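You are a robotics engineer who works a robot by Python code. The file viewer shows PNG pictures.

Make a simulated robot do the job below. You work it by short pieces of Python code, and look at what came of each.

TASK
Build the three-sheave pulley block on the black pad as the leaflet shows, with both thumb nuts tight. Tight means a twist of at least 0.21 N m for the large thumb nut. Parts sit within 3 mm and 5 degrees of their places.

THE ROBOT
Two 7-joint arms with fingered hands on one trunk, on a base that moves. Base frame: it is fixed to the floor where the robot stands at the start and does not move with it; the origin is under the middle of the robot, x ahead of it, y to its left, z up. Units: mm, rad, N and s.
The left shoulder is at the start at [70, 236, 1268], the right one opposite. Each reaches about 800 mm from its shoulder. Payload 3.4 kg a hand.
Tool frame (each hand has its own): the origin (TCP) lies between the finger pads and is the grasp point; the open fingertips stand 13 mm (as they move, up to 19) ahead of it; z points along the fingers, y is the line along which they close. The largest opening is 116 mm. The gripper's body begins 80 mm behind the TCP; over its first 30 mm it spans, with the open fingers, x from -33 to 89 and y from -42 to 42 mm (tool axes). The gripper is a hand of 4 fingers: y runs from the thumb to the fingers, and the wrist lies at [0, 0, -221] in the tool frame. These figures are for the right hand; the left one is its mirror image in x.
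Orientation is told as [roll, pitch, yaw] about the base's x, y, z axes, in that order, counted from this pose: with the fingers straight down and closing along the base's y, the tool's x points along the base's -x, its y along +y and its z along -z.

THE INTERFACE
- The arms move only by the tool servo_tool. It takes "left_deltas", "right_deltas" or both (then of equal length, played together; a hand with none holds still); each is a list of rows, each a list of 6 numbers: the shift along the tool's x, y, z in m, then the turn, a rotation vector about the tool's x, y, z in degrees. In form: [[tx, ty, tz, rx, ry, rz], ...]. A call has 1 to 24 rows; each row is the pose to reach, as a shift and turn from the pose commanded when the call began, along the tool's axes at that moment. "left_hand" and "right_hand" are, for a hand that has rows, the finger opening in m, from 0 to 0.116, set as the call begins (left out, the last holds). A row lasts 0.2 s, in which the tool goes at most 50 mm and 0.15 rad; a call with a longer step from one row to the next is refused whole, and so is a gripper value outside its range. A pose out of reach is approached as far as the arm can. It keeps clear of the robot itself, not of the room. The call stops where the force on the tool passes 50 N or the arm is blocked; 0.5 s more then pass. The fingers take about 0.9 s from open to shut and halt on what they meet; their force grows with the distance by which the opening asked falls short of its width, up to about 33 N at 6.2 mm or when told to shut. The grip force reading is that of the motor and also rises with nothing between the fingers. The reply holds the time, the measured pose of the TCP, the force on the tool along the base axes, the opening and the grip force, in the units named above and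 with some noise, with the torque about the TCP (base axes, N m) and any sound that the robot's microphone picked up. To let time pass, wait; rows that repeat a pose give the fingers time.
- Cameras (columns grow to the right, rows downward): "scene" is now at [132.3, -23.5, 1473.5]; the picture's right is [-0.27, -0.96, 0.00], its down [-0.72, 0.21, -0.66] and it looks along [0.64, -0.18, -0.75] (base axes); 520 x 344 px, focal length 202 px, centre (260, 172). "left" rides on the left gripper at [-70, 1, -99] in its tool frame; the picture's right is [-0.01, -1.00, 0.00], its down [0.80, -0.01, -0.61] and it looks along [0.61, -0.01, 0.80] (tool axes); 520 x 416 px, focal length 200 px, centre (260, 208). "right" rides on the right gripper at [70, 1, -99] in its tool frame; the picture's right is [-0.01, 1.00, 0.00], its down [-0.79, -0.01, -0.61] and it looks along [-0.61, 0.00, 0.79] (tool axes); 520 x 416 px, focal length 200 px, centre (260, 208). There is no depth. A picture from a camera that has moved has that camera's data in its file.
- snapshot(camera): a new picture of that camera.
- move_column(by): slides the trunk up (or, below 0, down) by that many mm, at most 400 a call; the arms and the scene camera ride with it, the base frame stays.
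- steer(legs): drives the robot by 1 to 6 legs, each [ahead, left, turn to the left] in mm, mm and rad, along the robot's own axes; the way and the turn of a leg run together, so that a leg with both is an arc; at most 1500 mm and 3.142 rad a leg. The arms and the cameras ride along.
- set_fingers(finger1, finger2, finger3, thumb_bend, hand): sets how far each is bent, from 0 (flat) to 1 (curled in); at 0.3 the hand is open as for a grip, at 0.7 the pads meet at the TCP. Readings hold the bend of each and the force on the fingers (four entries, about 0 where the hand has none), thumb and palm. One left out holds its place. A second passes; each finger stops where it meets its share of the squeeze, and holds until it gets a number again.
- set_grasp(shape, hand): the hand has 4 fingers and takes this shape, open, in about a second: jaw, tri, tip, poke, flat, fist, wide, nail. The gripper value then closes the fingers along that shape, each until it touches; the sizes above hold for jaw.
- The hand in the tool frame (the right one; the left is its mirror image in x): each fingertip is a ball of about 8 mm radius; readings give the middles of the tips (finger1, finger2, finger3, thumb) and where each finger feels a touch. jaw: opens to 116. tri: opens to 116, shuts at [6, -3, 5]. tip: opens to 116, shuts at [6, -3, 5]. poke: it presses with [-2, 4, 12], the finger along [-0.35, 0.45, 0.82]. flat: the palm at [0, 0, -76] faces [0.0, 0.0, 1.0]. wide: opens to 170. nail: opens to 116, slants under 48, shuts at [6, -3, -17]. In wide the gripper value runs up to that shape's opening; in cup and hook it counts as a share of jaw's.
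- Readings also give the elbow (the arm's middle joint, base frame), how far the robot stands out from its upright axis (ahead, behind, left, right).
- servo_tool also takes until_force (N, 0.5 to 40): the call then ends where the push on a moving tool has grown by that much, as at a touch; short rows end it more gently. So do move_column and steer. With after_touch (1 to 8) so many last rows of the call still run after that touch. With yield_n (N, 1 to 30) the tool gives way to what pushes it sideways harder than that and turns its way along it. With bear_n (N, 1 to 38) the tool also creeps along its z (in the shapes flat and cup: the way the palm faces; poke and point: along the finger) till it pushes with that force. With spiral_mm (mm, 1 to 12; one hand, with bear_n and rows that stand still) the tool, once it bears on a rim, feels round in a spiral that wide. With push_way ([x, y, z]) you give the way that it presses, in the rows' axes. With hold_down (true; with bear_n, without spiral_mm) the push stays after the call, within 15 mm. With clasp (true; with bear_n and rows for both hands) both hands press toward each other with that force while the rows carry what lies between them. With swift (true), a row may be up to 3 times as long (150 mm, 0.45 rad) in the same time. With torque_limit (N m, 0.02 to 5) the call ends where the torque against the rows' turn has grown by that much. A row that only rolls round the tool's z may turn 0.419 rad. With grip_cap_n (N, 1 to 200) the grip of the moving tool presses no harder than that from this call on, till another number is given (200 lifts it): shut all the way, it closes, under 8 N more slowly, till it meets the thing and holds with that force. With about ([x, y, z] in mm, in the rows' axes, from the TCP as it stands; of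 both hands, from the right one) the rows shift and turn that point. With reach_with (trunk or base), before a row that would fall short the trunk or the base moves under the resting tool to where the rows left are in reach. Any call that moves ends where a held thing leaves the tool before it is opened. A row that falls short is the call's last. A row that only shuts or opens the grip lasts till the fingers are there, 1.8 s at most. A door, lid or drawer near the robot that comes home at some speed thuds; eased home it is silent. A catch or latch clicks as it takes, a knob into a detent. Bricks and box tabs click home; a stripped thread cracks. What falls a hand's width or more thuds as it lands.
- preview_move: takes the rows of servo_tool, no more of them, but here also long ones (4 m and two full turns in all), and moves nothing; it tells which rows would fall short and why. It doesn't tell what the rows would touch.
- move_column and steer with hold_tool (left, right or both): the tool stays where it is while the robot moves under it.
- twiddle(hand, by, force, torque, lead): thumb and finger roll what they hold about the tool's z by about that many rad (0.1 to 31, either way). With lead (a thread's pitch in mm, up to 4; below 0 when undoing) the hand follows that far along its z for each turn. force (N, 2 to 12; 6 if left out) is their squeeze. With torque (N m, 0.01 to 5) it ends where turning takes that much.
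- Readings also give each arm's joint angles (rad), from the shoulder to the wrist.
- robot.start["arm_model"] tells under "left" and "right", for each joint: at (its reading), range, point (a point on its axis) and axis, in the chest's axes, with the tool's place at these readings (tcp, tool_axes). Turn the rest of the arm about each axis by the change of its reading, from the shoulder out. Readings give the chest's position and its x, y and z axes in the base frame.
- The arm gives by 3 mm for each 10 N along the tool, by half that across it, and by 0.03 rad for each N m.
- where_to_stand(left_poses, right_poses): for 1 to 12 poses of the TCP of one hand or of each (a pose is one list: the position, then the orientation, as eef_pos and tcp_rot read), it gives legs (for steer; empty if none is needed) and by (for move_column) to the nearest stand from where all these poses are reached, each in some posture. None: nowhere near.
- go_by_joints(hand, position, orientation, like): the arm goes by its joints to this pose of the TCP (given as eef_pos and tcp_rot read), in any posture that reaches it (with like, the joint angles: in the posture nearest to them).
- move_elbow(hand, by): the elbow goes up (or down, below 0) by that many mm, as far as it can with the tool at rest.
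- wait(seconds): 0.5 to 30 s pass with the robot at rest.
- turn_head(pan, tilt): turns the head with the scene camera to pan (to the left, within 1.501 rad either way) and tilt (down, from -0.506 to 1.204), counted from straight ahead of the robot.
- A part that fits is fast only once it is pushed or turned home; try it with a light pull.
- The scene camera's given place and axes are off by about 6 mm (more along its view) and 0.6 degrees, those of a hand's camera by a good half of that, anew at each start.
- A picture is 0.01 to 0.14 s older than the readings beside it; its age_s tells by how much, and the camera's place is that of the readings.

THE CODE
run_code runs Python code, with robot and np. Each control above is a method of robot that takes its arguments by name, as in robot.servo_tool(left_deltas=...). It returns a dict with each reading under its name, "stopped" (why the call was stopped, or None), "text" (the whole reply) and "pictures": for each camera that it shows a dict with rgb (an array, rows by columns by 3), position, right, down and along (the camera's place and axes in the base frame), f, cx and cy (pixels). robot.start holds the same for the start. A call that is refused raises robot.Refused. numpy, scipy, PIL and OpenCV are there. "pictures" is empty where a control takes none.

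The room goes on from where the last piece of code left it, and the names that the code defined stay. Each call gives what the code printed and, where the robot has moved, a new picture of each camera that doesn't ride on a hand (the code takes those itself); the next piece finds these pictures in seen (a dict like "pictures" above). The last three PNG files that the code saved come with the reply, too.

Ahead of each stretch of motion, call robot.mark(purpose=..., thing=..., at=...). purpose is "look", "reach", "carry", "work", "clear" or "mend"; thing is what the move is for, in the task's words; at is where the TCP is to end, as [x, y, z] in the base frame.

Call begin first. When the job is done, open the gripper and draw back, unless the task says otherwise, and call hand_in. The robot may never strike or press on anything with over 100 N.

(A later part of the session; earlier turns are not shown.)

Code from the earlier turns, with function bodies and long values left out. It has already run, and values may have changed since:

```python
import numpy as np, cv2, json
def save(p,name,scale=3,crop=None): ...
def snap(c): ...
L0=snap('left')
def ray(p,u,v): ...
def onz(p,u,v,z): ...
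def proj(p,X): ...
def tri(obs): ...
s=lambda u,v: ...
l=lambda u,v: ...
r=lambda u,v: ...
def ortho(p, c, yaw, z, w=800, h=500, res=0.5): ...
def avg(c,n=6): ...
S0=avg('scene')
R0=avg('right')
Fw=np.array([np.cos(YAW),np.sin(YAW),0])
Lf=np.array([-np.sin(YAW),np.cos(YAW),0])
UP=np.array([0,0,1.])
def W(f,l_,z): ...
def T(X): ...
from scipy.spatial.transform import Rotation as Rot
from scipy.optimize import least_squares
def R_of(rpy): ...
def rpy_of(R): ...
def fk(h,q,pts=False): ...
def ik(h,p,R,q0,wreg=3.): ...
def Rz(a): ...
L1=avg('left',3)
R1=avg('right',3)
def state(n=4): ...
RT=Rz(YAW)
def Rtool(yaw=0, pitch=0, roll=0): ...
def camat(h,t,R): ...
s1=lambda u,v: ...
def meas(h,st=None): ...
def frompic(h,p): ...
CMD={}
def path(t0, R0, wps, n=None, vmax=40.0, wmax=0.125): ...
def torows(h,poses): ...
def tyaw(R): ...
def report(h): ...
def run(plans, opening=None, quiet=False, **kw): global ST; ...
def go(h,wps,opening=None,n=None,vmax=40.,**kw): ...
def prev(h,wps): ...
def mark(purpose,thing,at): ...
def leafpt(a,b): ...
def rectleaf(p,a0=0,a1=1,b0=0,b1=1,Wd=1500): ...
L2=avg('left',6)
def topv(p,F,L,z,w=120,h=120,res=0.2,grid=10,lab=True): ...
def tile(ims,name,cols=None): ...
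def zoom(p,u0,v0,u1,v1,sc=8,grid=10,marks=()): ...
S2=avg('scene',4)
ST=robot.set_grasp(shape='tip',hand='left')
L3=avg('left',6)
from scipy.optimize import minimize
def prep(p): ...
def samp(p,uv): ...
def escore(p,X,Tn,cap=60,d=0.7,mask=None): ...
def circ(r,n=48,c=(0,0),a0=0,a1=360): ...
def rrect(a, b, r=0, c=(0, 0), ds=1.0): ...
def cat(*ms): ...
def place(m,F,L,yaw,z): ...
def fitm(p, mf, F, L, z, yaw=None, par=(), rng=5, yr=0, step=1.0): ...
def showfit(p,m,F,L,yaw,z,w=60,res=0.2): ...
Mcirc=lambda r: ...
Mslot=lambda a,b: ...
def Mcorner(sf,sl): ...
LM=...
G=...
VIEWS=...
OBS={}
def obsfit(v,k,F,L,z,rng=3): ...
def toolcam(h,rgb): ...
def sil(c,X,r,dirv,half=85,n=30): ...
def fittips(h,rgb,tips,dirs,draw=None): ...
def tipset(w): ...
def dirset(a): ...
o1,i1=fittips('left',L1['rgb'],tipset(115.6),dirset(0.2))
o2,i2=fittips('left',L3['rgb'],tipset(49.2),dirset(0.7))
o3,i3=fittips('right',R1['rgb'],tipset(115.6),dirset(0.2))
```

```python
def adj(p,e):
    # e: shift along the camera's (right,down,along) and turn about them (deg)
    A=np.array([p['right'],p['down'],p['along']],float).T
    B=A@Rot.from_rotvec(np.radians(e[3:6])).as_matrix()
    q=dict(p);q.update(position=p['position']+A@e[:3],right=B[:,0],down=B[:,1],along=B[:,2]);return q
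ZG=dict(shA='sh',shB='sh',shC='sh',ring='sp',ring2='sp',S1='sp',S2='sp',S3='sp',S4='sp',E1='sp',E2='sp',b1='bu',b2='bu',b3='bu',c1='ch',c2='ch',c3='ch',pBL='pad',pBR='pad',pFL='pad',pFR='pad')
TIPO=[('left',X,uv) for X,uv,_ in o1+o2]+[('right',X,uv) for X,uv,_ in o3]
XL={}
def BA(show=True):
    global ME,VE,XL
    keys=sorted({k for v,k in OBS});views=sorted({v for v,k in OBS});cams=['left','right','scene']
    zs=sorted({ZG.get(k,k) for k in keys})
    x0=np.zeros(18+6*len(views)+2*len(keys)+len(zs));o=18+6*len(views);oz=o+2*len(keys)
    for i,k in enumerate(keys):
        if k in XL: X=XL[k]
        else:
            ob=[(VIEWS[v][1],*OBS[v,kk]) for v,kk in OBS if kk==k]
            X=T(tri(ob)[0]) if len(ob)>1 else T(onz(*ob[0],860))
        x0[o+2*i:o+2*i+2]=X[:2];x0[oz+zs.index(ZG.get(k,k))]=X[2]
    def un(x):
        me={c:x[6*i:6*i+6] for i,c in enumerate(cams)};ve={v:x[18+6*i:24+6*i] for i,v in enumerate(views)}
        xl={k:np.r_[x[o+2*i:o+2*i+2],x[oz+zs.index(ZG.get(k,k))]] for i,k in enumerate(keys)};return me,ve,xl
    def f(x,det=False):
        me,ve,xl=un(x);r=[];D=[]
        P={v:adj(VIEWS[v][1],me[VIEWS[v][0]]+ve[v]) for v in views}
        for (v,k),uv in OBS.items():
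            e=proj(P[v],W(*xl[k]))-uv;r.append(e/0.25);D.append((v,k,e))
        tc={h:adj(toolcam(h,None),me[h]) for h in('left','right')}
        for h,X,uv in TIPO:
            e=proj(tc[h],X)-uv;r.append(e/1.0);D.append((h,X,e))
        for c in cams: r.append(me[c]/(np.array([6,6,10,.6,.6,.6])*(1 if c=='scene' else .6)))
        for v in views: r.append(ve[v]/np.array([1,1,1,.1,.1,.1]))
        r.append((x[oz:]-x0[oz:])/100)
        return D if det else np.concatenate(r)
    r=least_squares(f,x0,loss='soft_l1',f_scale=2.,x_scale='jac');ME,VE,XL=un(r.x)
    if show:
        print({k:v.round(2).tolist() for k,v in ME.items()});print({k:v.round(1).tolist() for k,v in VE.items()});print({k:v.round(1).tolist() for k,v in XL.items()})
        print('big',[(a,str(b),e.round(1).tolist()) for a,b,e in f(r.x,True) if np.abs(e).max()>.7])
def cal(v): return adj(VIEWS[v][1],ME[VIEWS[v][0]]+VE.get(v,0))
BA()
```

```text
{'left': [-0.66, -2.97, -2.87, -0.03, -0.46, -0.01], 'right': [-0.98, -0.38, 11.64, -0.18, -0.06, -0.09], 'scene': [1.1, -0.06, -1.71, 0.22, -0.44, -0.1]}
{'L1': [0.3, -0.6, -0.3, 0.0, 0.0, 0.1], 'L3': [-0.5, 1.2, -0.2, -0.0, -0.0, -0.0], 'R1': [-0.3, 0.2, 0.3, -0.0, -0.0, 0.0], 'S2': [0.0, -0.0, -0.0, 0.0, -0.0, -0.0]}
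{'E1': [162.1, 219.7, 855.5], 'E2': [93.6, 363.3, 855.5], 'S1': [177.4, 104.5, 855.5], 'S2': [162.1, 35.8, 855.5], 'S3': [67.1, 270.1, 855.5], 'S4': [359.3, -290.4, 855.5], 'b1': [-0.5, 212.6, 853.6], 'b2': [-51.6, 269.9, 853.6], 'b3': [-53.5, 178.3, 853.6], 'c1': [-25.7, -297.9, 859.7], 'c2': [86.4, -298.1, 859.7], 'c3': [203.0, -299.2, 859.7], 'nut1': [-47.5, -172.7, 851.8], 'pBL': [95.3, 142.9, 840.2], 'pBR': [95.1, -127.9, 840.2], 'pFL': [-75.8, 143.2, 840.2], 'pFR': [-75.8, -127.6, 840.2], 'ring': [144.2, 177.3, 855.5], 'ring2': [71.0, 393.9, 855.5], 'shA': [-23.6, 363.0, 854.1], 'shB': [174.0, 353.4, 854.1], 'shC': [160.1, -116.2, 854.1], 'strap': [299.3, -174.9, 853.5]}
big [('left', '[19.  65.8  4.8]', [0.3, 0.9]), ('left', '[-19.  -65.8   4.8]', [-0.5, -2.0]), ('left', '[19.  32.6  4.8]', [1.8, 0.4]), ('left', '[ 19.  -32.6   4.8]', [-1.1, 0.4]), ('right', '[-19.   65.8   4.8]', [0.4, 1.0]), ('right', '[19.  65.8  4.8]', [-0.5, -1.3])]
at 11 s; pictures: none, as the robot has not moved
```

```python
def obsfit2(v,k,rng=2,minsc=40):
    p=cal(v);mf,yaw,par=LM[k];F,L,z=XL[k]
    x,sc=fitm(p,mf,F,L,z,yaw,par,rng=rng)
    if sc>minsc: OBS[v,k]=proj(p,W(x[0],x[1],z))
    print(v,k,(x[:2]-[F,L]).round(1),x[2:].round(1),round(sc))
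for v,ks in dict(L2=['S1','S2','E1','ring','ring2','strap','S4','pBL','pBR'],L0=['nut1','c1','pFR'],S0=['shA','shC','c1','c2','pBL','pBR','pFL','pFR','ring'],R0=['c1','c2','c3','shC','pBR','pFR','nut1']).items():
    for k in ks: obsfit2(v,k,rng=4)
BA()
```

```text
L2 S1 [ 2.2 -0.2] [-5.6  7.   3.6] 56
L2 S2 [ 0.5 -0.3] [5.5 7.3 3.4] 57
L2 E1 [ 1.8 -0.3] [-19.3   6.8   3. ] 69
L2 ring [ 2.  -0.3] [-0.  11.3] 72
L2 ring2 [ 1.6 -0.4] [0. 6.] 74
L2 strap [ 1.4 -1.4] [0.  4.8] 73
L2 S4 [ 1.1 -0.9] [-13.7   7.4   3.5] 54
L2 pBL [1.4 0.2] [0.2] 49
L2 pBR [ 1.3 -0.6] [0.2] 45
L0 nut1 [ 3.1 -1.6] [0.  2.8] 73
L0 c1 [ 2.9 -2.2] [-0.   5.5] 85
L0 pFR [ 2.5 -1.4] [-0.3] 66
S0 shA [ 1.1 -0.5] [0.  9.3] 67
S0 shC [3.3 0.1] [0.  8.1] 63
S0 c1 [ 1.4 -0.3] [0.  4.9] 94
S0 c2 [ 2.5 -1.3] [0.  4.7] 84
S0 pBL [-0.   1.3] [2.6] 66
S0 pBR [1.5 0.6] [2.5] 71
S0 pFL [-0.  0.] [2.1] 66
S0 pFR [0.3 0.8] [-2.5] 69
S0 ring [ 1.8 -0.1] [ 0.  11.1] 79
R0 c1 [ 1.4 -0.6] [0.  4.1] 67
R0 c2 [ 2.8 -1.1] [0.  4.3] 55
R0 c3 [ 3.7 -0.9] [-0.   4.7] 52
R0 shC [ 2.8 -0.3] [-0.  8.] 49
R0 pBR [1.4 0.7] [1.9] 49
R0 pFR [ 1.8 -0.4] [-0.3] 51
R0 nut1 [ 0.2 -0.7] [-0.   3.2] 41
{'left': [-0.61, -3.09, -2.98, -0.1, -0.48, 0.0], 'right': [-1.16, -0.17, 11.78, -0.1, 0.0, -0.02], 'scene': [1.9, -1.2, -1.15, 0.14, -0.47, -0.03]}
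{'L0': [-0.6, 0.2, 0.8, -0.1, -0.1, -0.0], 'L1': [0.5, -0.8, -0.8, 0.0, 0.0, 0.1], 'L2': [0.2, 0.7, -0.3, -0.0, -0.0, -0.0], 'L3': [-0.4, 0.8, -0.5, 0.0, 0.0, 0.0], 'R0': [0.2, -0.0, 0.6, 0.0, 0.0, 0.0], 'R1': [-0.6, 0.7, 0.3, -0.0, -0.0, 0.0], 'S0': [0.2, 0.0, 0.0, -0.0, -0.0, 0.0], 'S2': [-0.2, -0.0, -0.0, 0.0, 0.0, -0.0]}
{'E1': [162.6, 219.3, 856.1], 'E2': [94.2, 362.9, 856.1], 'S1': [178.0, 104.3, 856.1], 'S2': [162.0, 35.4, 856.1], 'S3': [67.6, 269.8, 856.1], 'S4': [358.9, -290.4, 856.1], 'b1': [0.0, 212.3, 854.3], 'b2': [-51.0, 269.6, 854.3], 'b3': [-52.9, 178.1, 854.3], 'c1': [-25.5, -297.9, 860.5], 'c2': [86.7, -298.3, 860.5], 'c3': [203.1, -299.2, 860.5], 'nut1': [-47.2, -172.8, 852.4], 'pBL': [95.7, 142.7, 840.8], 'pBR': [95.4, -128.0, 840.8], 'pFL': [-75.4, 142.9, 840.8], 'pFR': [-75.5, -127.6, 840.8], 'ring': [144.8, 176.9, 856.1], 'ring2': [71.6, 393.5, 856.1], 'shA': [-22.8, 362.5, 854.8], 'shB': [174.5, 352.8, 854.8], 'shC': [160.5, -116.3, 854.8], 'strap': [299.1, -175.2, 854.4]}
big [('left', '[19.  65.8  4.8]', [0.4, 0.8]), ('left', '[-19.  -65.8   4.8]', [-0.5, -2.0]), ('left', '[19.  32.6  4.8]', [1.9, 0.4]), ('left', '[ 19.  -32.6   4.8]', [-1.1, 0.3]), ('right', '[-19.   65.8   4.8]', [0.6, 0.9]), ('right', '[19.  65.8  4.8]', [-0.4, -1.6])]
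at 11 s; pictures: none, as the robot has not moved
```

```python
cL1,cL3,cR1,cS0,cS2,cR0=[cal(v) for v in('L1','L3','R1','S0','S2','R0')]
def tt(*o): X,e=tri(o);return T(X).round(1),e
print('axle top',tt((cL1,297.1,158.7),(cR1,463.6,75.8),(cS2,228.0,263.0),(cS0,242.5,173.3)))
print('L top',tt((cL1,261.8,156.5),(cS2,196.9,263.5),(cS0,222.3,168.6)))
print('R top',tt((cL1,334,167.3),(cS2,255.6,256.3),(cS0,262.7,171.7),(cR1,426,68.8)))
print('axle foot',tt((cL1,291.8,141.7),(cS2,231.6,273.2),(cS0,244.4,188)))
def sell(a,b,n=2.6,N=120):
    t=np.linspace(0,2*np.pi,N,endpoint=False)+.01
    g=lambda t:np.stack([a*np.sign(np.cos(t))*np.abs(np.cos(t))**(2/n),b*np.sign(np.sin(t))*np.abs(np.sin(t))**(2/n)],1)
    tt_=np.linspace(0,2*np.pi,4000);P=g(tt_);sl=np.r_[0,np.cumsum(np.linalg.norm(np.diff(P,axis=0),axis=1))]
    t=np.interp((np.arange(N)+.5)/N*sl[-1],sl,tt_);d=g(t+1e-3)-g(t-1e-3)
    return g(t),d/np.linalg.norm(d,axis=1,keepdims=True)
for p in (cL1,cR1,cS2):
    x,sc=fitm(p,sell,86.7,-298.3,860.5,0,(47.5,97,2.8),rng=1);print('c2',x,sc)
    for z in (848,851):
        x,sc=fitm(p,sell,16,-4,z,0,(47.5,97,2.8),rng=4,step=2);print(z,x,sc)
for k,dl in (('l',72),('r',-72)):
    print(fitm(cL1,Mslot,86.7,-298.3+dl,860.5,0,(7.5,3.3),rng=2))
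tile([zoom(cL3,400,290,520,416,5),topv(cal('L2'),300,-190,854,200,120,.25,10)],'l.png')
```

```text
axle top (array([ 16.6,  -3.6, 941.2]), [[0.3, -0.0], [-0.0, 0.2], [-0.2, 0.1], [0.1, 0.0]])
L top (array([ 18.3,  67.9, 958.5]), [[-0.0, -0.3], [0.6, 0.5], [-0.3, -0.4]])
R top (array([ 17.1, -74.5, 958. ]), [[0.2, -0.1], [-0.2, 0.6], [0.0, -0.3], [-0.4, 0.2]])
axle foot (array([ 18.5,  -3.3, 851.7]), [[0.3, 0.2], [-0.1, -0.5], [-0.2, 0.3]])
c2 [  87.09  -295.565   -0.552   46.506   97.623    2.727] 68.20514678955078
848 [16.114 -4.421  0.16  46.674 96.191  2.801] 74.65900421142578
851 [17.058 -3.855  0.113 46.422 95.606  2.803] 74.6673355102539
c2 [  87.078 -298.037   -0.062   46.857   95.573    2.712] 56.89901351928711
848 [17.314 -1.526 -0.425 47.061 96.572  2.782] 59.91605758666992
851 [17.424 -3.569 -0.423 46.737 95.898  2.782] 59.916439056396484
c2 [  86.431 -297.755    0.072   46.914   95.85     2.723] 72.28014373779297
848 [17.667 -3.62  -0.025 47.092 95.333  2.793] 79.90571594238281
851 [16.782 -3.773  0.05  46.871 95.329  2.758] 79.92911529541016
(array([  87.08 , -226.858,    2.147,    7.024,    3.15 ]), np.float64(71.38818359375))
(array([  86.594, -369.262,    2.608,    7.068,    3.318]), np.float64(74.69506072998047))
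at 11 s; pictures: l.png
```

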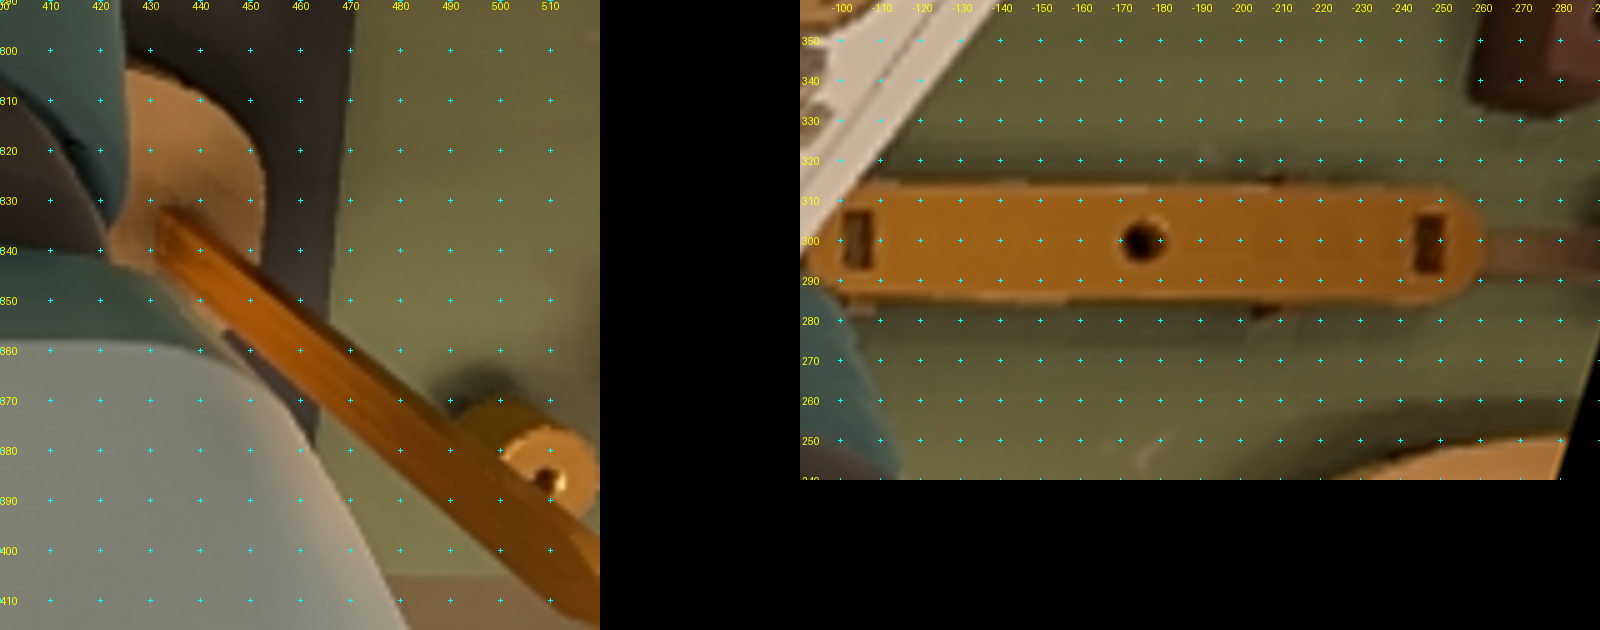

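```python
ZT=838.
def pic(h,n=5):
    p=avg(h,n);q=adj(p,ME[h]);q['raw']=p
    if h!='scene':
        q['t'],q['R']=frompic(h,p);q['cmd']=CMD[h];q['tips']=np.array(ST[h+'_fingertips'])
    return q
NEAR=dict(left=np.array([-19,0,4.8]),right=np.array([19,0,4.8]))
def tcp_for(pt,R,inhand): return np.asarray(pt,float)-R@inhand
def corr(p,t,R):
    # command that brings the tool, as the picture tells it, to (t,R)
    return t-(p['t']-p['cmd'][0]),p['cmd'][1]@p['R'].T@R
def addview(name,h,p): VIEWS[name]=(h,p['raw'])
Rg=Rtool(-5)
mark('reach','spacer',tcp_for(W(178,104.3,850),Rg,NEAR['left']))
go('left',[(tcp_for(W(178,104.3,885),Rg,NEAR['left']),Rg)],opening=42)
P=pic('left');addview('L4','left',P);print(T(P['t']),tyaw(P['R']),P['tips'])
Mspacer=lambda a,b,c,d:cat(rrect(a,b,5),Mslot(c,d))
x,sc=fitm(P,Mslot,178,104.3,856,-5,(7.2,3.4),rng=3);print(x,sc)
tile([zoom(P,0,0,520,416,2,0),showfit(P,Mspacer(20,12.5,*x[3:]),*x[:3],856,60,.1)],'l.png')
```

```text
left T [156.3 106.8 889.7] rpy [-0.2  0.  -5. ] meas-cmd [-2.8  0.8 -0.1] F [ 0.1 -0.8 -0.1] w 41.3 grip 0.0 q [ 1.42  0.51 -1.85  1.58 -1.72  1.22 -0.68] stop: None t 12.7
["left joints allow a turn about the tool's z of: [2.269, -3.665]"]
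[156.07  106.915 890.12 ] [-0.144  0.014 -4.958] [[-18.8  27.6   5.5]
 [ 18.7  28.    4.4]
 [ 18.4 -27.9   5.5]
 [-18.7 -29.    3.7]]
[177.487 104.847  -3.372   7.553   3.251] 57.71697998046875
at 13 s; pictures: scene
```

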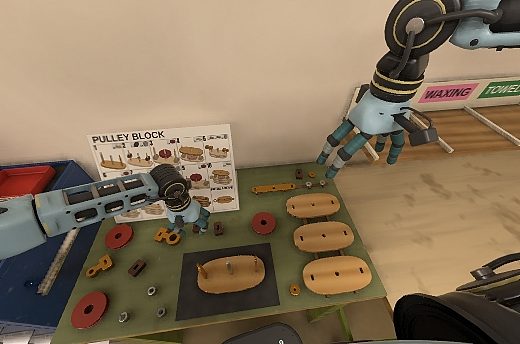

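View /workdir/runs/start0/l.png

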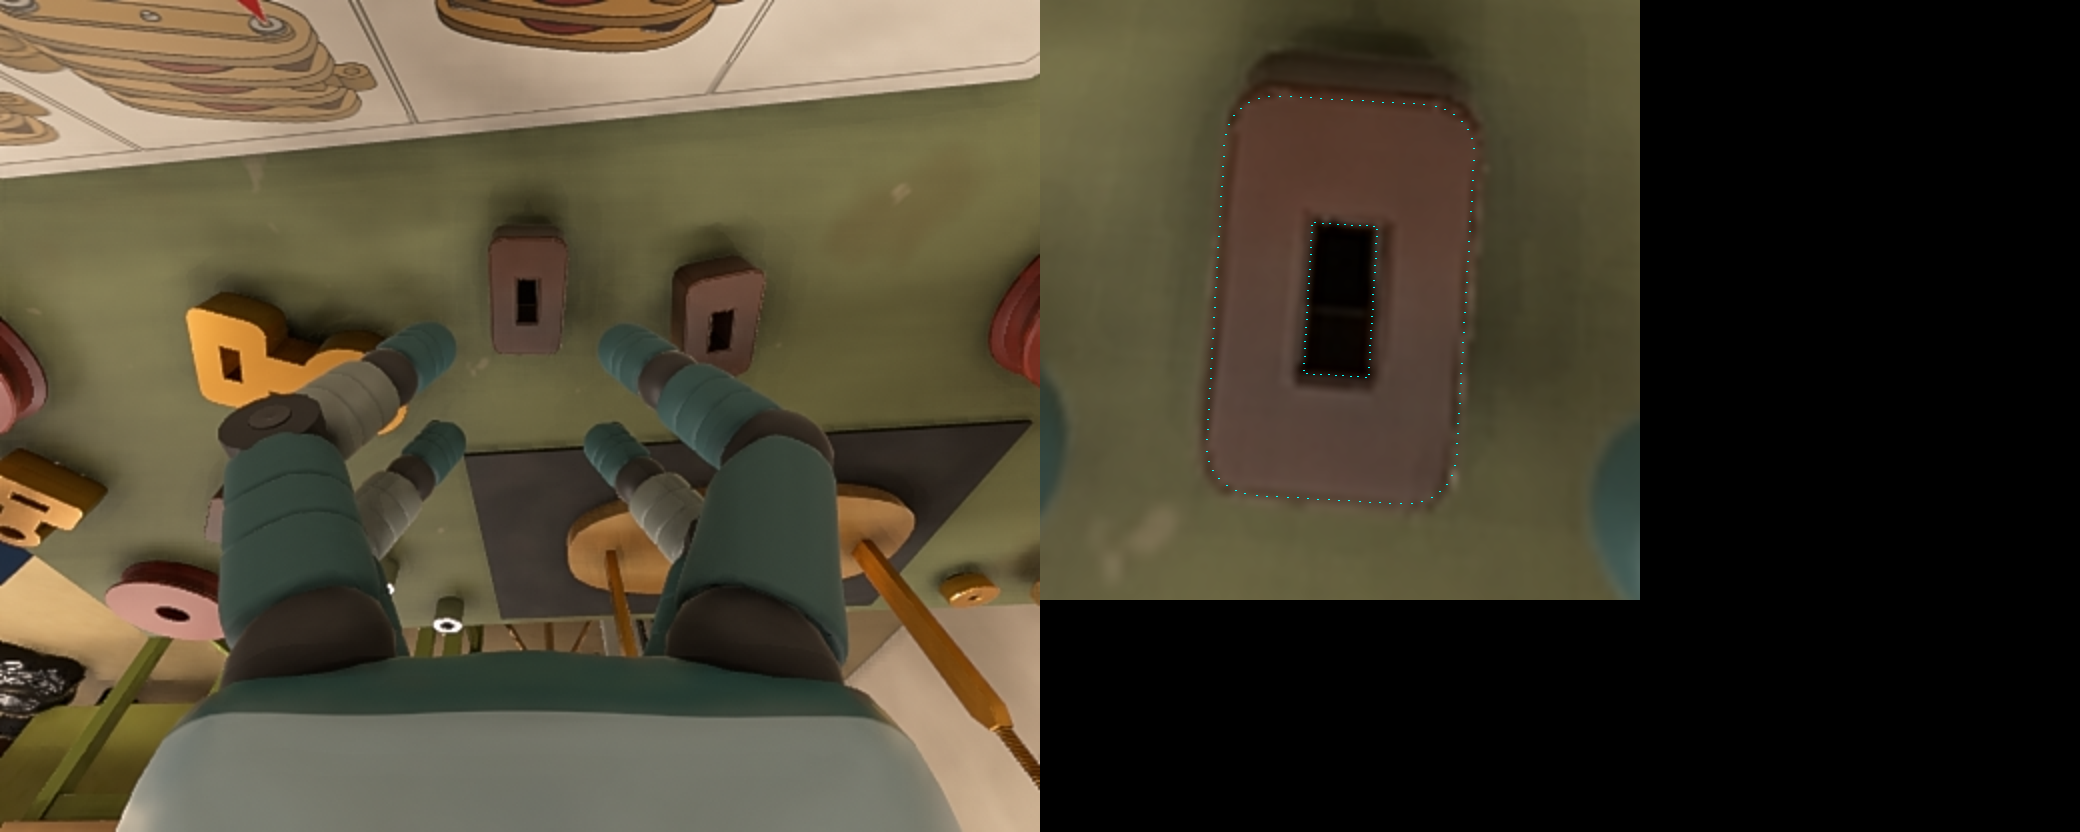

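```python
for k in ['S1','S2','E1','pBL','pBR','shA','b3']: obsfit2('L4',k,rng=2)
BA()
c4=cal('L4')
def zscan(p,m,F,L,yaw,zs):
    return [(z,round(escore(p,*place(m,F,L,yaw,z)),1)) for z in zs]
x,sc=fitm(c4,lambda a,b:rrect(a,b,5),*XL['S2'],6,(20.5,13),rng=1);print(x,sc)
tile([zoom(c4,325,115,395,195,9,10,[place(rrect(20.5,13,5),*XL['S2'][:2],x[2],z)[0][i] for z in(XL['S2'][2],838) for i in range(0,110,2)]),zoom(c4,420,260,520,416,5,10,[W(17.2,-74.8,z) for z in range(850,962,10)])],'l.png')
```

```text
L4 S1 [-0.5  0.6] [-3.4  7.5  3.2] 58
L4 S2 [-1.3  0.3] [6.5 7.7 3.6] 60
L4 E1 [-0.9  0.5] [-23.2   7.3   3.4] 92
L4 pBL [-0.2  0.2] [-0.4] 57
L4 pBR [-0.1 -0.5] [0.3] 55
L4 shA [-2.   1.3] [-0.  10.1] 99
L4 b3 [-3.7  0.8] [0.  4.6] 112
{'left': [-0.5, -2.85, -3.05, 0.01, -0.52, -0.01], 'right': [-1.14, -0.26, 11.81, -0.14, -0.0, -0.03], 'scene': [1.74, -1.31, -1.05, 0.14, -0.47, -0.03]}
{'L0': [-0.6, 0.4, 0.8, -0.1, -0.1, -0.0], 'L1': [0.4, -0.6, -0.6, 0.0, 0.1, 0.1], 'L2': [0.1, 0.9, -0.4, -0.0, 0.0, -0.0], 'L3': [-0.6, 0.7, -0.7, 0.0, 0.0, -0.0], 'L4': [0.3, -0.4, -0.1, 0.0, -0.1, 0.0], 'R0': [0.2, -0.1, 0.8, 0.0, 0.0, 0.0], 'R1': [-0.5, 0.7, 0.4, -0.0, -0.0, -0.0], 'S0': [0.2, 0.0, 0.0, -0.0, -0.0, 0.0], 'S2': [-0.2, -0.1, -0.0, 0.0, 0.0, -0.0]}
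{'E1': [162.7, 219.3, 856.5], 'E2': [94.4, 362.9, 856.5], 'S1': [178.2, 104.5, 856.5], 'S2': [161.7, 35.9, 856.5], 'S3': [67.8, 269.8, 856.5], 'S4': [359.1, -290.1, 856.5], 'b1': [0.3, 212.3, 855.0], 'b2': [-50.7, 269.5, 855.0], 'b3': [-52.7, 178.1, 855.0], 'c1': [-25.2, -297.8, 860.4], 'c2': [87.0, -298.1, 860.4], 'c3': [203.5, -299.1, 860.4], 'nut1': [-46.8, -172.7, 852.2], 'pBL': [95.9, 142.9, 840.6], 'pBR': [95.8, -128.0, 840.6], 'pFL': [-75.1, 143.1, 840.6], 'pFR': [-75.1, -127.5, 840.6], 'ring': [145.0, 177.0, 856.5], 'ring2': [71.8, 393.4, 856.5], 'shA': [-22.7, 362.6, 854.9], 'shB': [174.6, 353.2, 854.9], 'shC': [160.8, -116.1, 854.9], 'strap': [299.3, -175.1, 854.6]}
big [('left', '[19.  65.8  4.8]', [0.5, 0.8]), ('left', '[-19.  -65.8   4.8]', [-0.6, -2.1]), ('left', '[19.  32.6  4.8]', [1.9, 0.4]), ('left', '[ 19.  -32.6   4.8]', [-1.2, 0.3]), ('right', '[-19.   65.8   4.8]', [0.6, 0.9]), ('right', '[19.  65.8  4.8]', [-0.3, -1.6])]
[161.444  35.903   6.19   20.589  12.764] 34.04804611206055
at 13 s; pictures: l.png
```

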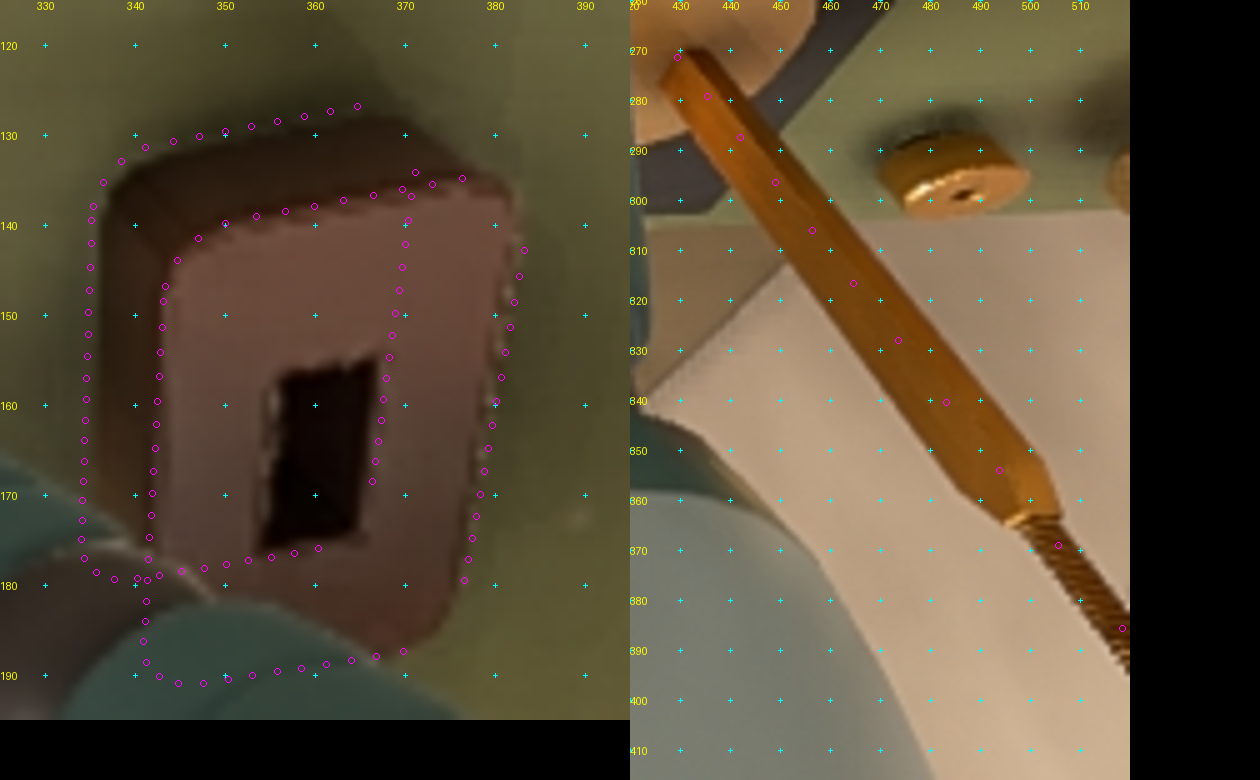

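```python
ZT=840.
def recal(p,h,name=None):
    q=adj(p['raw'],ME[h]+(VE.get(name,0) if name else 0));q.update({k:p[k] for k in('raw','t','R','cmd','tips')});return q
P=recal(P,'left')
x,sc=fitm(P,Mslot,178,104.3,856.5,-4,(7.5,3.3),rng=1);print(x)
Rg=Rtool(-4)
tg=corr(P,tcp_for(W(x[0],x[1],850.2),Rg,NEAR['left']),Rg)
go('left',[tg],until_force=4)
def grip(h,w,cap=15,n=1):
    run({h:[CMD[h]]*n},{h:w},grip_cap_n=cap)
    print(np.array(ST[h+'_fingertips']).tolist(),ST[h+'_finger forces'])
if not ST['stopped']:
    grip('left',14,15)
P=pic('left');print(T(P['t']),tyaw(P['R']))
save(P,'l.png',3)
```

```text
[177.736 104.825  -3.374   7.537   3.238]
left T [158.9 106.6 855.2] rpy [ 0.3  0.3 -4. ] meas-cmd [-2.8  1.4  0.5] F [1.3 0.3 0.1] w 41.3 grip 0.1 q [ 1.35  0.46 -1.88  1.48 -1.75  1.16 -0.69] stop: None t 14.6
["left joints allow a turn about the tool's z of: [2.269, -3.665]"]
left T [158.9 106.7 854.8] rpy [ 0.3  0.2 -4. ] meas-cmd [-2.9  1.6  0.1] F [-0.4  0.2 -0.1] w 22.0 grip 14.6 q [ 1.35  0.46 -1.88  1.48 -1.75  1.16 -0.69] stop: None t 15.5
["left joints allow a turn about the tool's z of: [2.269, -3.665]"]
[[-18.6, 17.8, 3.7], [18.7, 6.8, -1.1], [18.8, -6.0, -1.0], [-18.5, -18.2, 2.8]] [14.2, 0.0, 0.1, 0.0, 13.7, 0.0]
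[160.156 105.943 853.714] [ 0.384  0.26  -3.879]
at 16 s; pictures: scene, l.png
```

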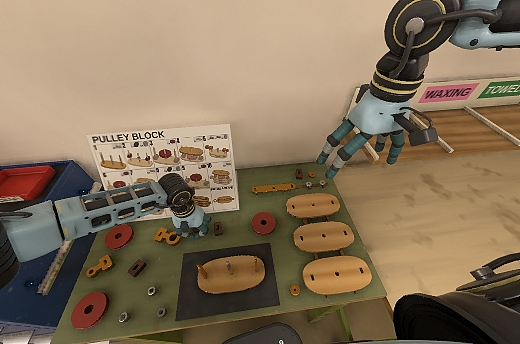

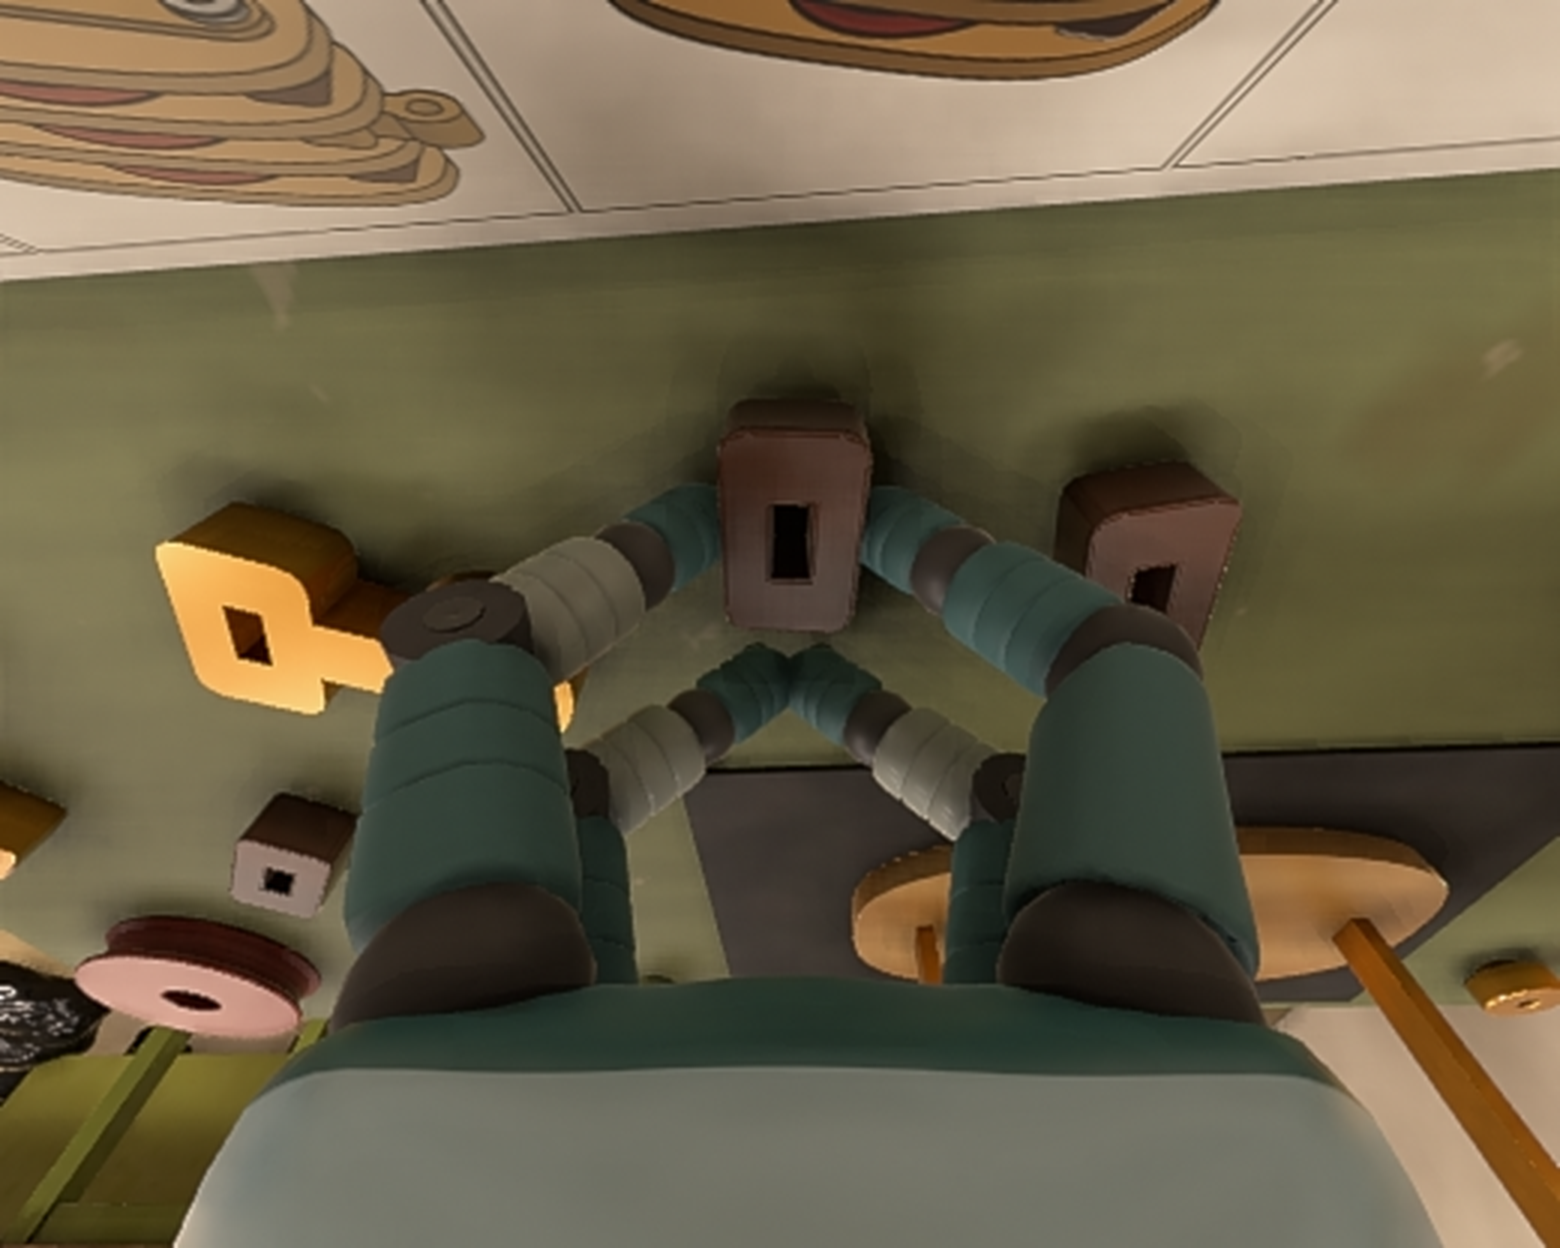

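```python
def inhand(p,F,L,z,yaw):
    Rp=RT@Rz(np.radians(yaw));return p['R'].T@(W(F,L,z)-p['t']),p['R'].T@Rp
def pose_for(ih,F,L,z,yaw):
    R=RT@Rz(np.radians(yaw))@ih[1].T;return W(F,L,z)-R@ih[0],R
def where(p,ih):
    X=T(p['t']+p['R']@ih[0]);e=Rot.from_matrix(RT.T@p['R']@ih[1]).as_euler('xyz',degrees=True);return X,e
ztop=T(P['t'])[2]+1.8
x,sc=fitm(P,Mspacer,178.5,104.3,ztop,-4,(20.3,12.6,7.5,3.3),rng=2);print(x,sc)
x2,sc=fitm(P,Mslot,178.5,104.3,ztop,-4,(7.5,3.3),rng=2);print(x2,sc)
IH=inhand(P,x[0],x[1],ztop,x[2]);print(IH[0]);Pg=P
BASE=np.array([17.2,-3.6,0.])
def post(s_,B=None):
    B=BASE if B is None else B;a=np.radians(B[2]);return np.array([B[0]-s_*71.2*np.sin(a),B[1]+s_*71.2*np.cos(a)])
pf=post(1)
t3=corr(P,*pose_for(IH,*pf,958.5+14+16.5,0))
t1=(CMD['left'][0]+35*UP-4*Fw,CMD['left'][1]);t2=(t3[0]+75*Fw+20*Lf-14*UP,t3[1])
mark('carry','spacer',pose_for(IH,*pf,885,0)[0])
go('left',[t1,t2,t3])
P=pic('left');addview('L5','left',P);print(where(P,IH))
def postlines(B=None):
    return [np.array([W(*post(s_,B),z) for z in(851,958.5 if s_ else 942)]) for s_ in(1,0,-1)]
zoom(P,60,0,520,300,3.4,0,postlines()+[place(sell(46.8,95.6,2.78),*BASE,851)[0]]).save('l.png')
```

```text
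[178.311 103.946  -4.868  20.081  12.564   7.775   4.048] 39.970359802246094
[178.395 104.806  -4.119   7.688   3.152] 51.89141082763672
[-18.24   -0.752  -1.888]
left T [ -0.5  70.  988.1] rpy [ 0.3 -0.1  0.6] meas-cmd [-1.1  2.7 -0.1] F [ 0.  -0.3 -0.3] w 19.9 grip 14.7 q [ 1.57  0.68 -1.79  2.32 -1.73  1.41 -0.05] stop: None t 17.7
["left joints allow a turn about the tool's z of: [2.967, -3.142]"]
(array([ 17.073,  68.391, 989.579]), array([-0.081, -0.373, -0.194]))
at 18 s; pictures: scene, l.png
```

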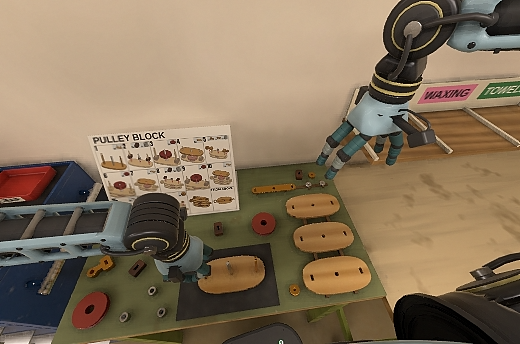

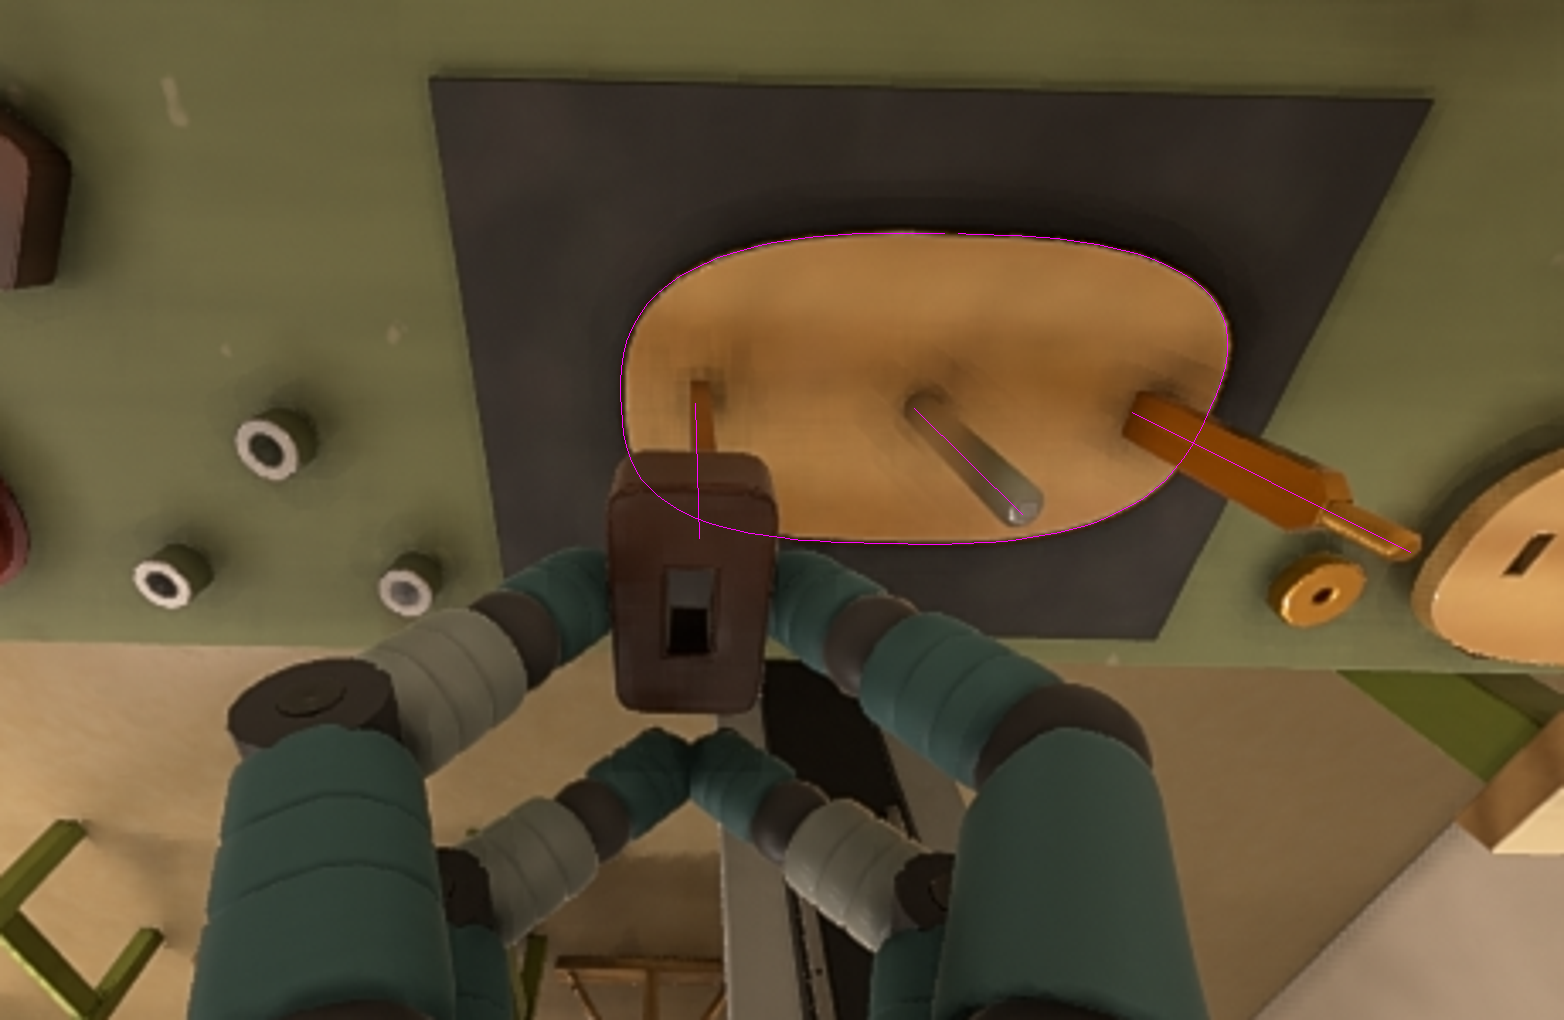

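```python
for k in ['b1','b2','b3','pBL','pBR','pFR','nut1']: obsfit2('L5',k,rng=2)
BA()
P=recal(P,'left');c5=cal('L5')
def cyl(p,X,r,z0,z1,n=14):
    v=(X-p['position'])*[1,1,0];d=np.linalg.norm(v);v/=d;e=np.array([-v[1],v[0],0]);rr=r*np.sqrt(1-(r/d)**2)
    zs=np.linspace(z0,z1,n)[:,None]*UP;X=X*[1,1,0]-v*r*r/d
    return np.r_[X+rr*e+zs,X-rr*e+zs],np.tile(UP,(2*n,1))
def bar(p,X,yaw,a,b,z0,z1,n=20):
    c=place((np.array([[a,b],[a,-b],[-a,b],[-a,-b]]),np.zeros((4,2))),*T(X)[:2],yaw,0)[0]
    v=(X-p['position'])*[1,1,0];e=np.array([-v[1],v[0],0]);q=(c-p['position'])*[1,1,0];ang=(q@e)/(q@v)
    zs=np.linspace(z0,z1,n)[:,None]*UP
    return np.r_[c[ang.argmin()]+zs,c[ang.argmax()]+zs],np.tile(UP,(2*n,1))
DIM=dict(pa=6.5,pb=2.5,ra=4.,rs=2.5,sp=71.2)
def basemodel(p,B,zlo=853,parts='olar',D=None,zo=851):
    D=D or DIM;ms=[];a=np.radians(B[2])
    if 'o' in parts: ms.append(place(sell(46.8,95.6,2.78),*B[:3],zo))
    for ch,s_ in(('l',1),('r',-1)):
        if ch in parts:
            X=W(B[0]-s_*D['sp']*np.sin(a),B[1]+s_*D['sp']*np.cos(a),0)
            if zlo<920: ms.append(bar(p,X,B[2],D['pa'],D['pb'],zlo,925,max(3,int((925-zlo)/3))))
            ms.append(cyl(p,X,D['rs'],max(zlo,940),955,10))
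    if 'a' in parts and zlo<932: ms.append(cyl(p,W(B[0],B[1],0),D['ra'],zlo,936,max(3,int((936-zlo)/3))))
    return cat(*ms)
def nm(f,x0,st):
    x0=np.array(x0,float);r=minimize(f,x0,method='Nelder-Mead',options=dict(initial_simplex=np.vstack([x0,x0+np.diag(st)]),xatol=.01,fatol=.002,maxiter=1500));return r.x,-r.fun
for p in (c5,P):
    print('outline',fitm(p,sell,17.2,-3.6,851,0,(46.8,95.6,2.78),rng=1))
    print('axle',nm(lambda x:-escore(p,*cyl(p,W(x[0],-3.6,0),x[1],856,936,30)),[17.2,4],[.5,.3]))
    print('stud',nm(lambda x:-escore(p,*cyl(p,W(x[0],-74.8,0),x[1],940,955,30)),[17.2,2.5],[.5,.3]))
    print('barR',nm(lambda x:-escore(p,*bar(p,W(x[0],-74.8,0),0,x[1],2.5,856,924,30)),[17.2,6.5],[.5,.3]))
    print('barL',nm(lambda x:-escore(p,*bar(p,W(17.5,x[0],0),0,6.5,x[1],856,895,30)),[67,2.5],[.5,.3]))
X,e=where(P,IH)
x,sc=fitm(P,Mspacer,X[0],X[1],X[2],0,(20.1,12.6,7.7,3.3),rng=1);print(x,sc)
x2,sc=fitm(P,Mslot,X[0],X[1],X[2],0,(7.5,3.3),rng=1);print(x2,sc)
tile([showfit(P,Mspacer(*x[3:]),*x[:3],X[2],60,.1),zoom(c5,380,100,490,180,8,10,[W(17.2,-74.8,z) for z in(851,927,937,958.5)])],'l.png')
```

```text
L5 b1 [ 0.3 -0.8] [0.  5.5] 87
L5 b2 [ 0.  -0.2] [-0.   5.5] 100
L5 b3 [ 0.5 -1.1] [0.  5.5] 68
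L5 pBL [-0.4 -0.6] [0.9] 47
L5 pBR [-0.1 -0.8] [0.8] 45
L5 pFR [ 0.7 -1.5] [1.1] 59
L5 nut1 [ 0.2 -0.7] [0.  3.1] 81
{'left': [-0.49, -2.8, -3.07, 0.02, -0.54, 0.0], 'right': [-1.18, -0.28, 11.85, -0.14, 0.01, -0.06], 'scene': [2.27, -2.16, -0.91, 0.08, -0.5, -0.02]}
{'L0': [-0.5, 0.3, 0.9, -0.1, -0.1, -0.0], 'L1': [0.4, -0.5, -0.6, 0.0, 0.1, 0.0], 'L2': [0.2, 0.9, -0.5, -0.0, 0.0, -0.0], 'L3': [-0.5, 0.7, -0.8, 0.0, 0.0, -0.0], 'L4': [0.4, -0.4, -0.1, 0.1, -0.1, 0.0], 'L5': [-0.6, 0.0, -0.0, 0.0, -0.0, 0.0], 'R0': [0.0, -0.1, 1.0, 0.0, 0.0, 0.0], 'R1': [-0.6, 0.7, 0.5, -0.0, -0.0, -0.0], 'S0': [0.3, 0.0, -0.1, -0.0, -0.0, 0.0], 'S2': [-0.2, -0.1, 0.1, 0.0, 0.0, -0.0]}
{'E1': [162.7, 219.2, 856.5], 'E2': [94.4, 362.9, 856.5], 'S1': [178.2, 104.5, 856.5], 'S2': [161.7, 35.8, 856.5], 'S3': [67.9, 269.8, 856.5], 'S4': [359.0, -290.1, 856.5], 'b1': [0.6, 212.2, 855.1], 'b2': [-50.5, 269.9, 855.1], 'b3': [-52.3, 178.0, 855.1], 'c1': [-25.1, -298.0, 860.4], 'c2': [87.0, -298.2, 860.4], 'c3': [203.5, -299.2, 860.4], 'nut1': [-46.8, -172.8, 852.1], 'pBL': [95.7, 142.9, 840.5], 'pBR': [95.6, -128.2, 840.5], 'pFL': [-75.1, 143.1, 840.5], 'pFR': [-74.9, -127.9, 840.5], 'ring': [145.0, 176.9, 856.5], 'ring2': [71.9, 393.4, 856.5], 'shA': [-22.7, 362.7, 854.9], 'shB': [174.7, 353.3, 854.9], 'shC': [160.7, -116.3, 854.9], 'strap': [299.2, -175.2, 854.6]}
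big [('left', '[19.  65.8  4.8]', [0.5, 0.8]), ('left', '[-19.  -65.8   4.8]', [-0.6, -2.1]), ('left', '[19.  32.6  4.8]', [1.9, 0.4]), ('left', '[ 19.  -32.6   4.8]', [-1.1, 0.3]), ('right', '[-19.   65.8   4.8]', [0.6, 1.0]), ('right', '[19.  65.8  4.8]', [-0.2, -1.5])]
outline (array([17.481, -3.933, -0.267, 46.254, 95.356,  2.761]), np.float64(66.94908142089844))
axle (array([17.658,  4.851]), np.float64(44.67660140991211))
stud (array([17.286,  2.735]), np.float64(55.05146026611328))
barR (array([17.066,  6.901]), np.float64(46.640438079833984))
barL (array([67.013,  2.805]), np.float64(34.80306625366211))
outline (array([17.559, -4.634, -0.257, 46.254, 95.355,  2.76 ]), np.float64(66.95526123046875))
axle (array([18.219,  4.816]), np.float64(44.63606643676758))
stud (array([17.61 ,  2.734]), np.float64(54.85255432128906))
barR (array([17.431,  6.848]), np.float64(46.68989181518555))
barL (array([66.332,  2.808]), np.float64(34.69449996948242))
[17.004 69.573  0.422 20.228 12.964  7.654  3.15 ] 41.432289123535156
[17.182 69.728  1.406  7.798  3.092] 36.85795593261719
at 18 s; pictures: l.png
```

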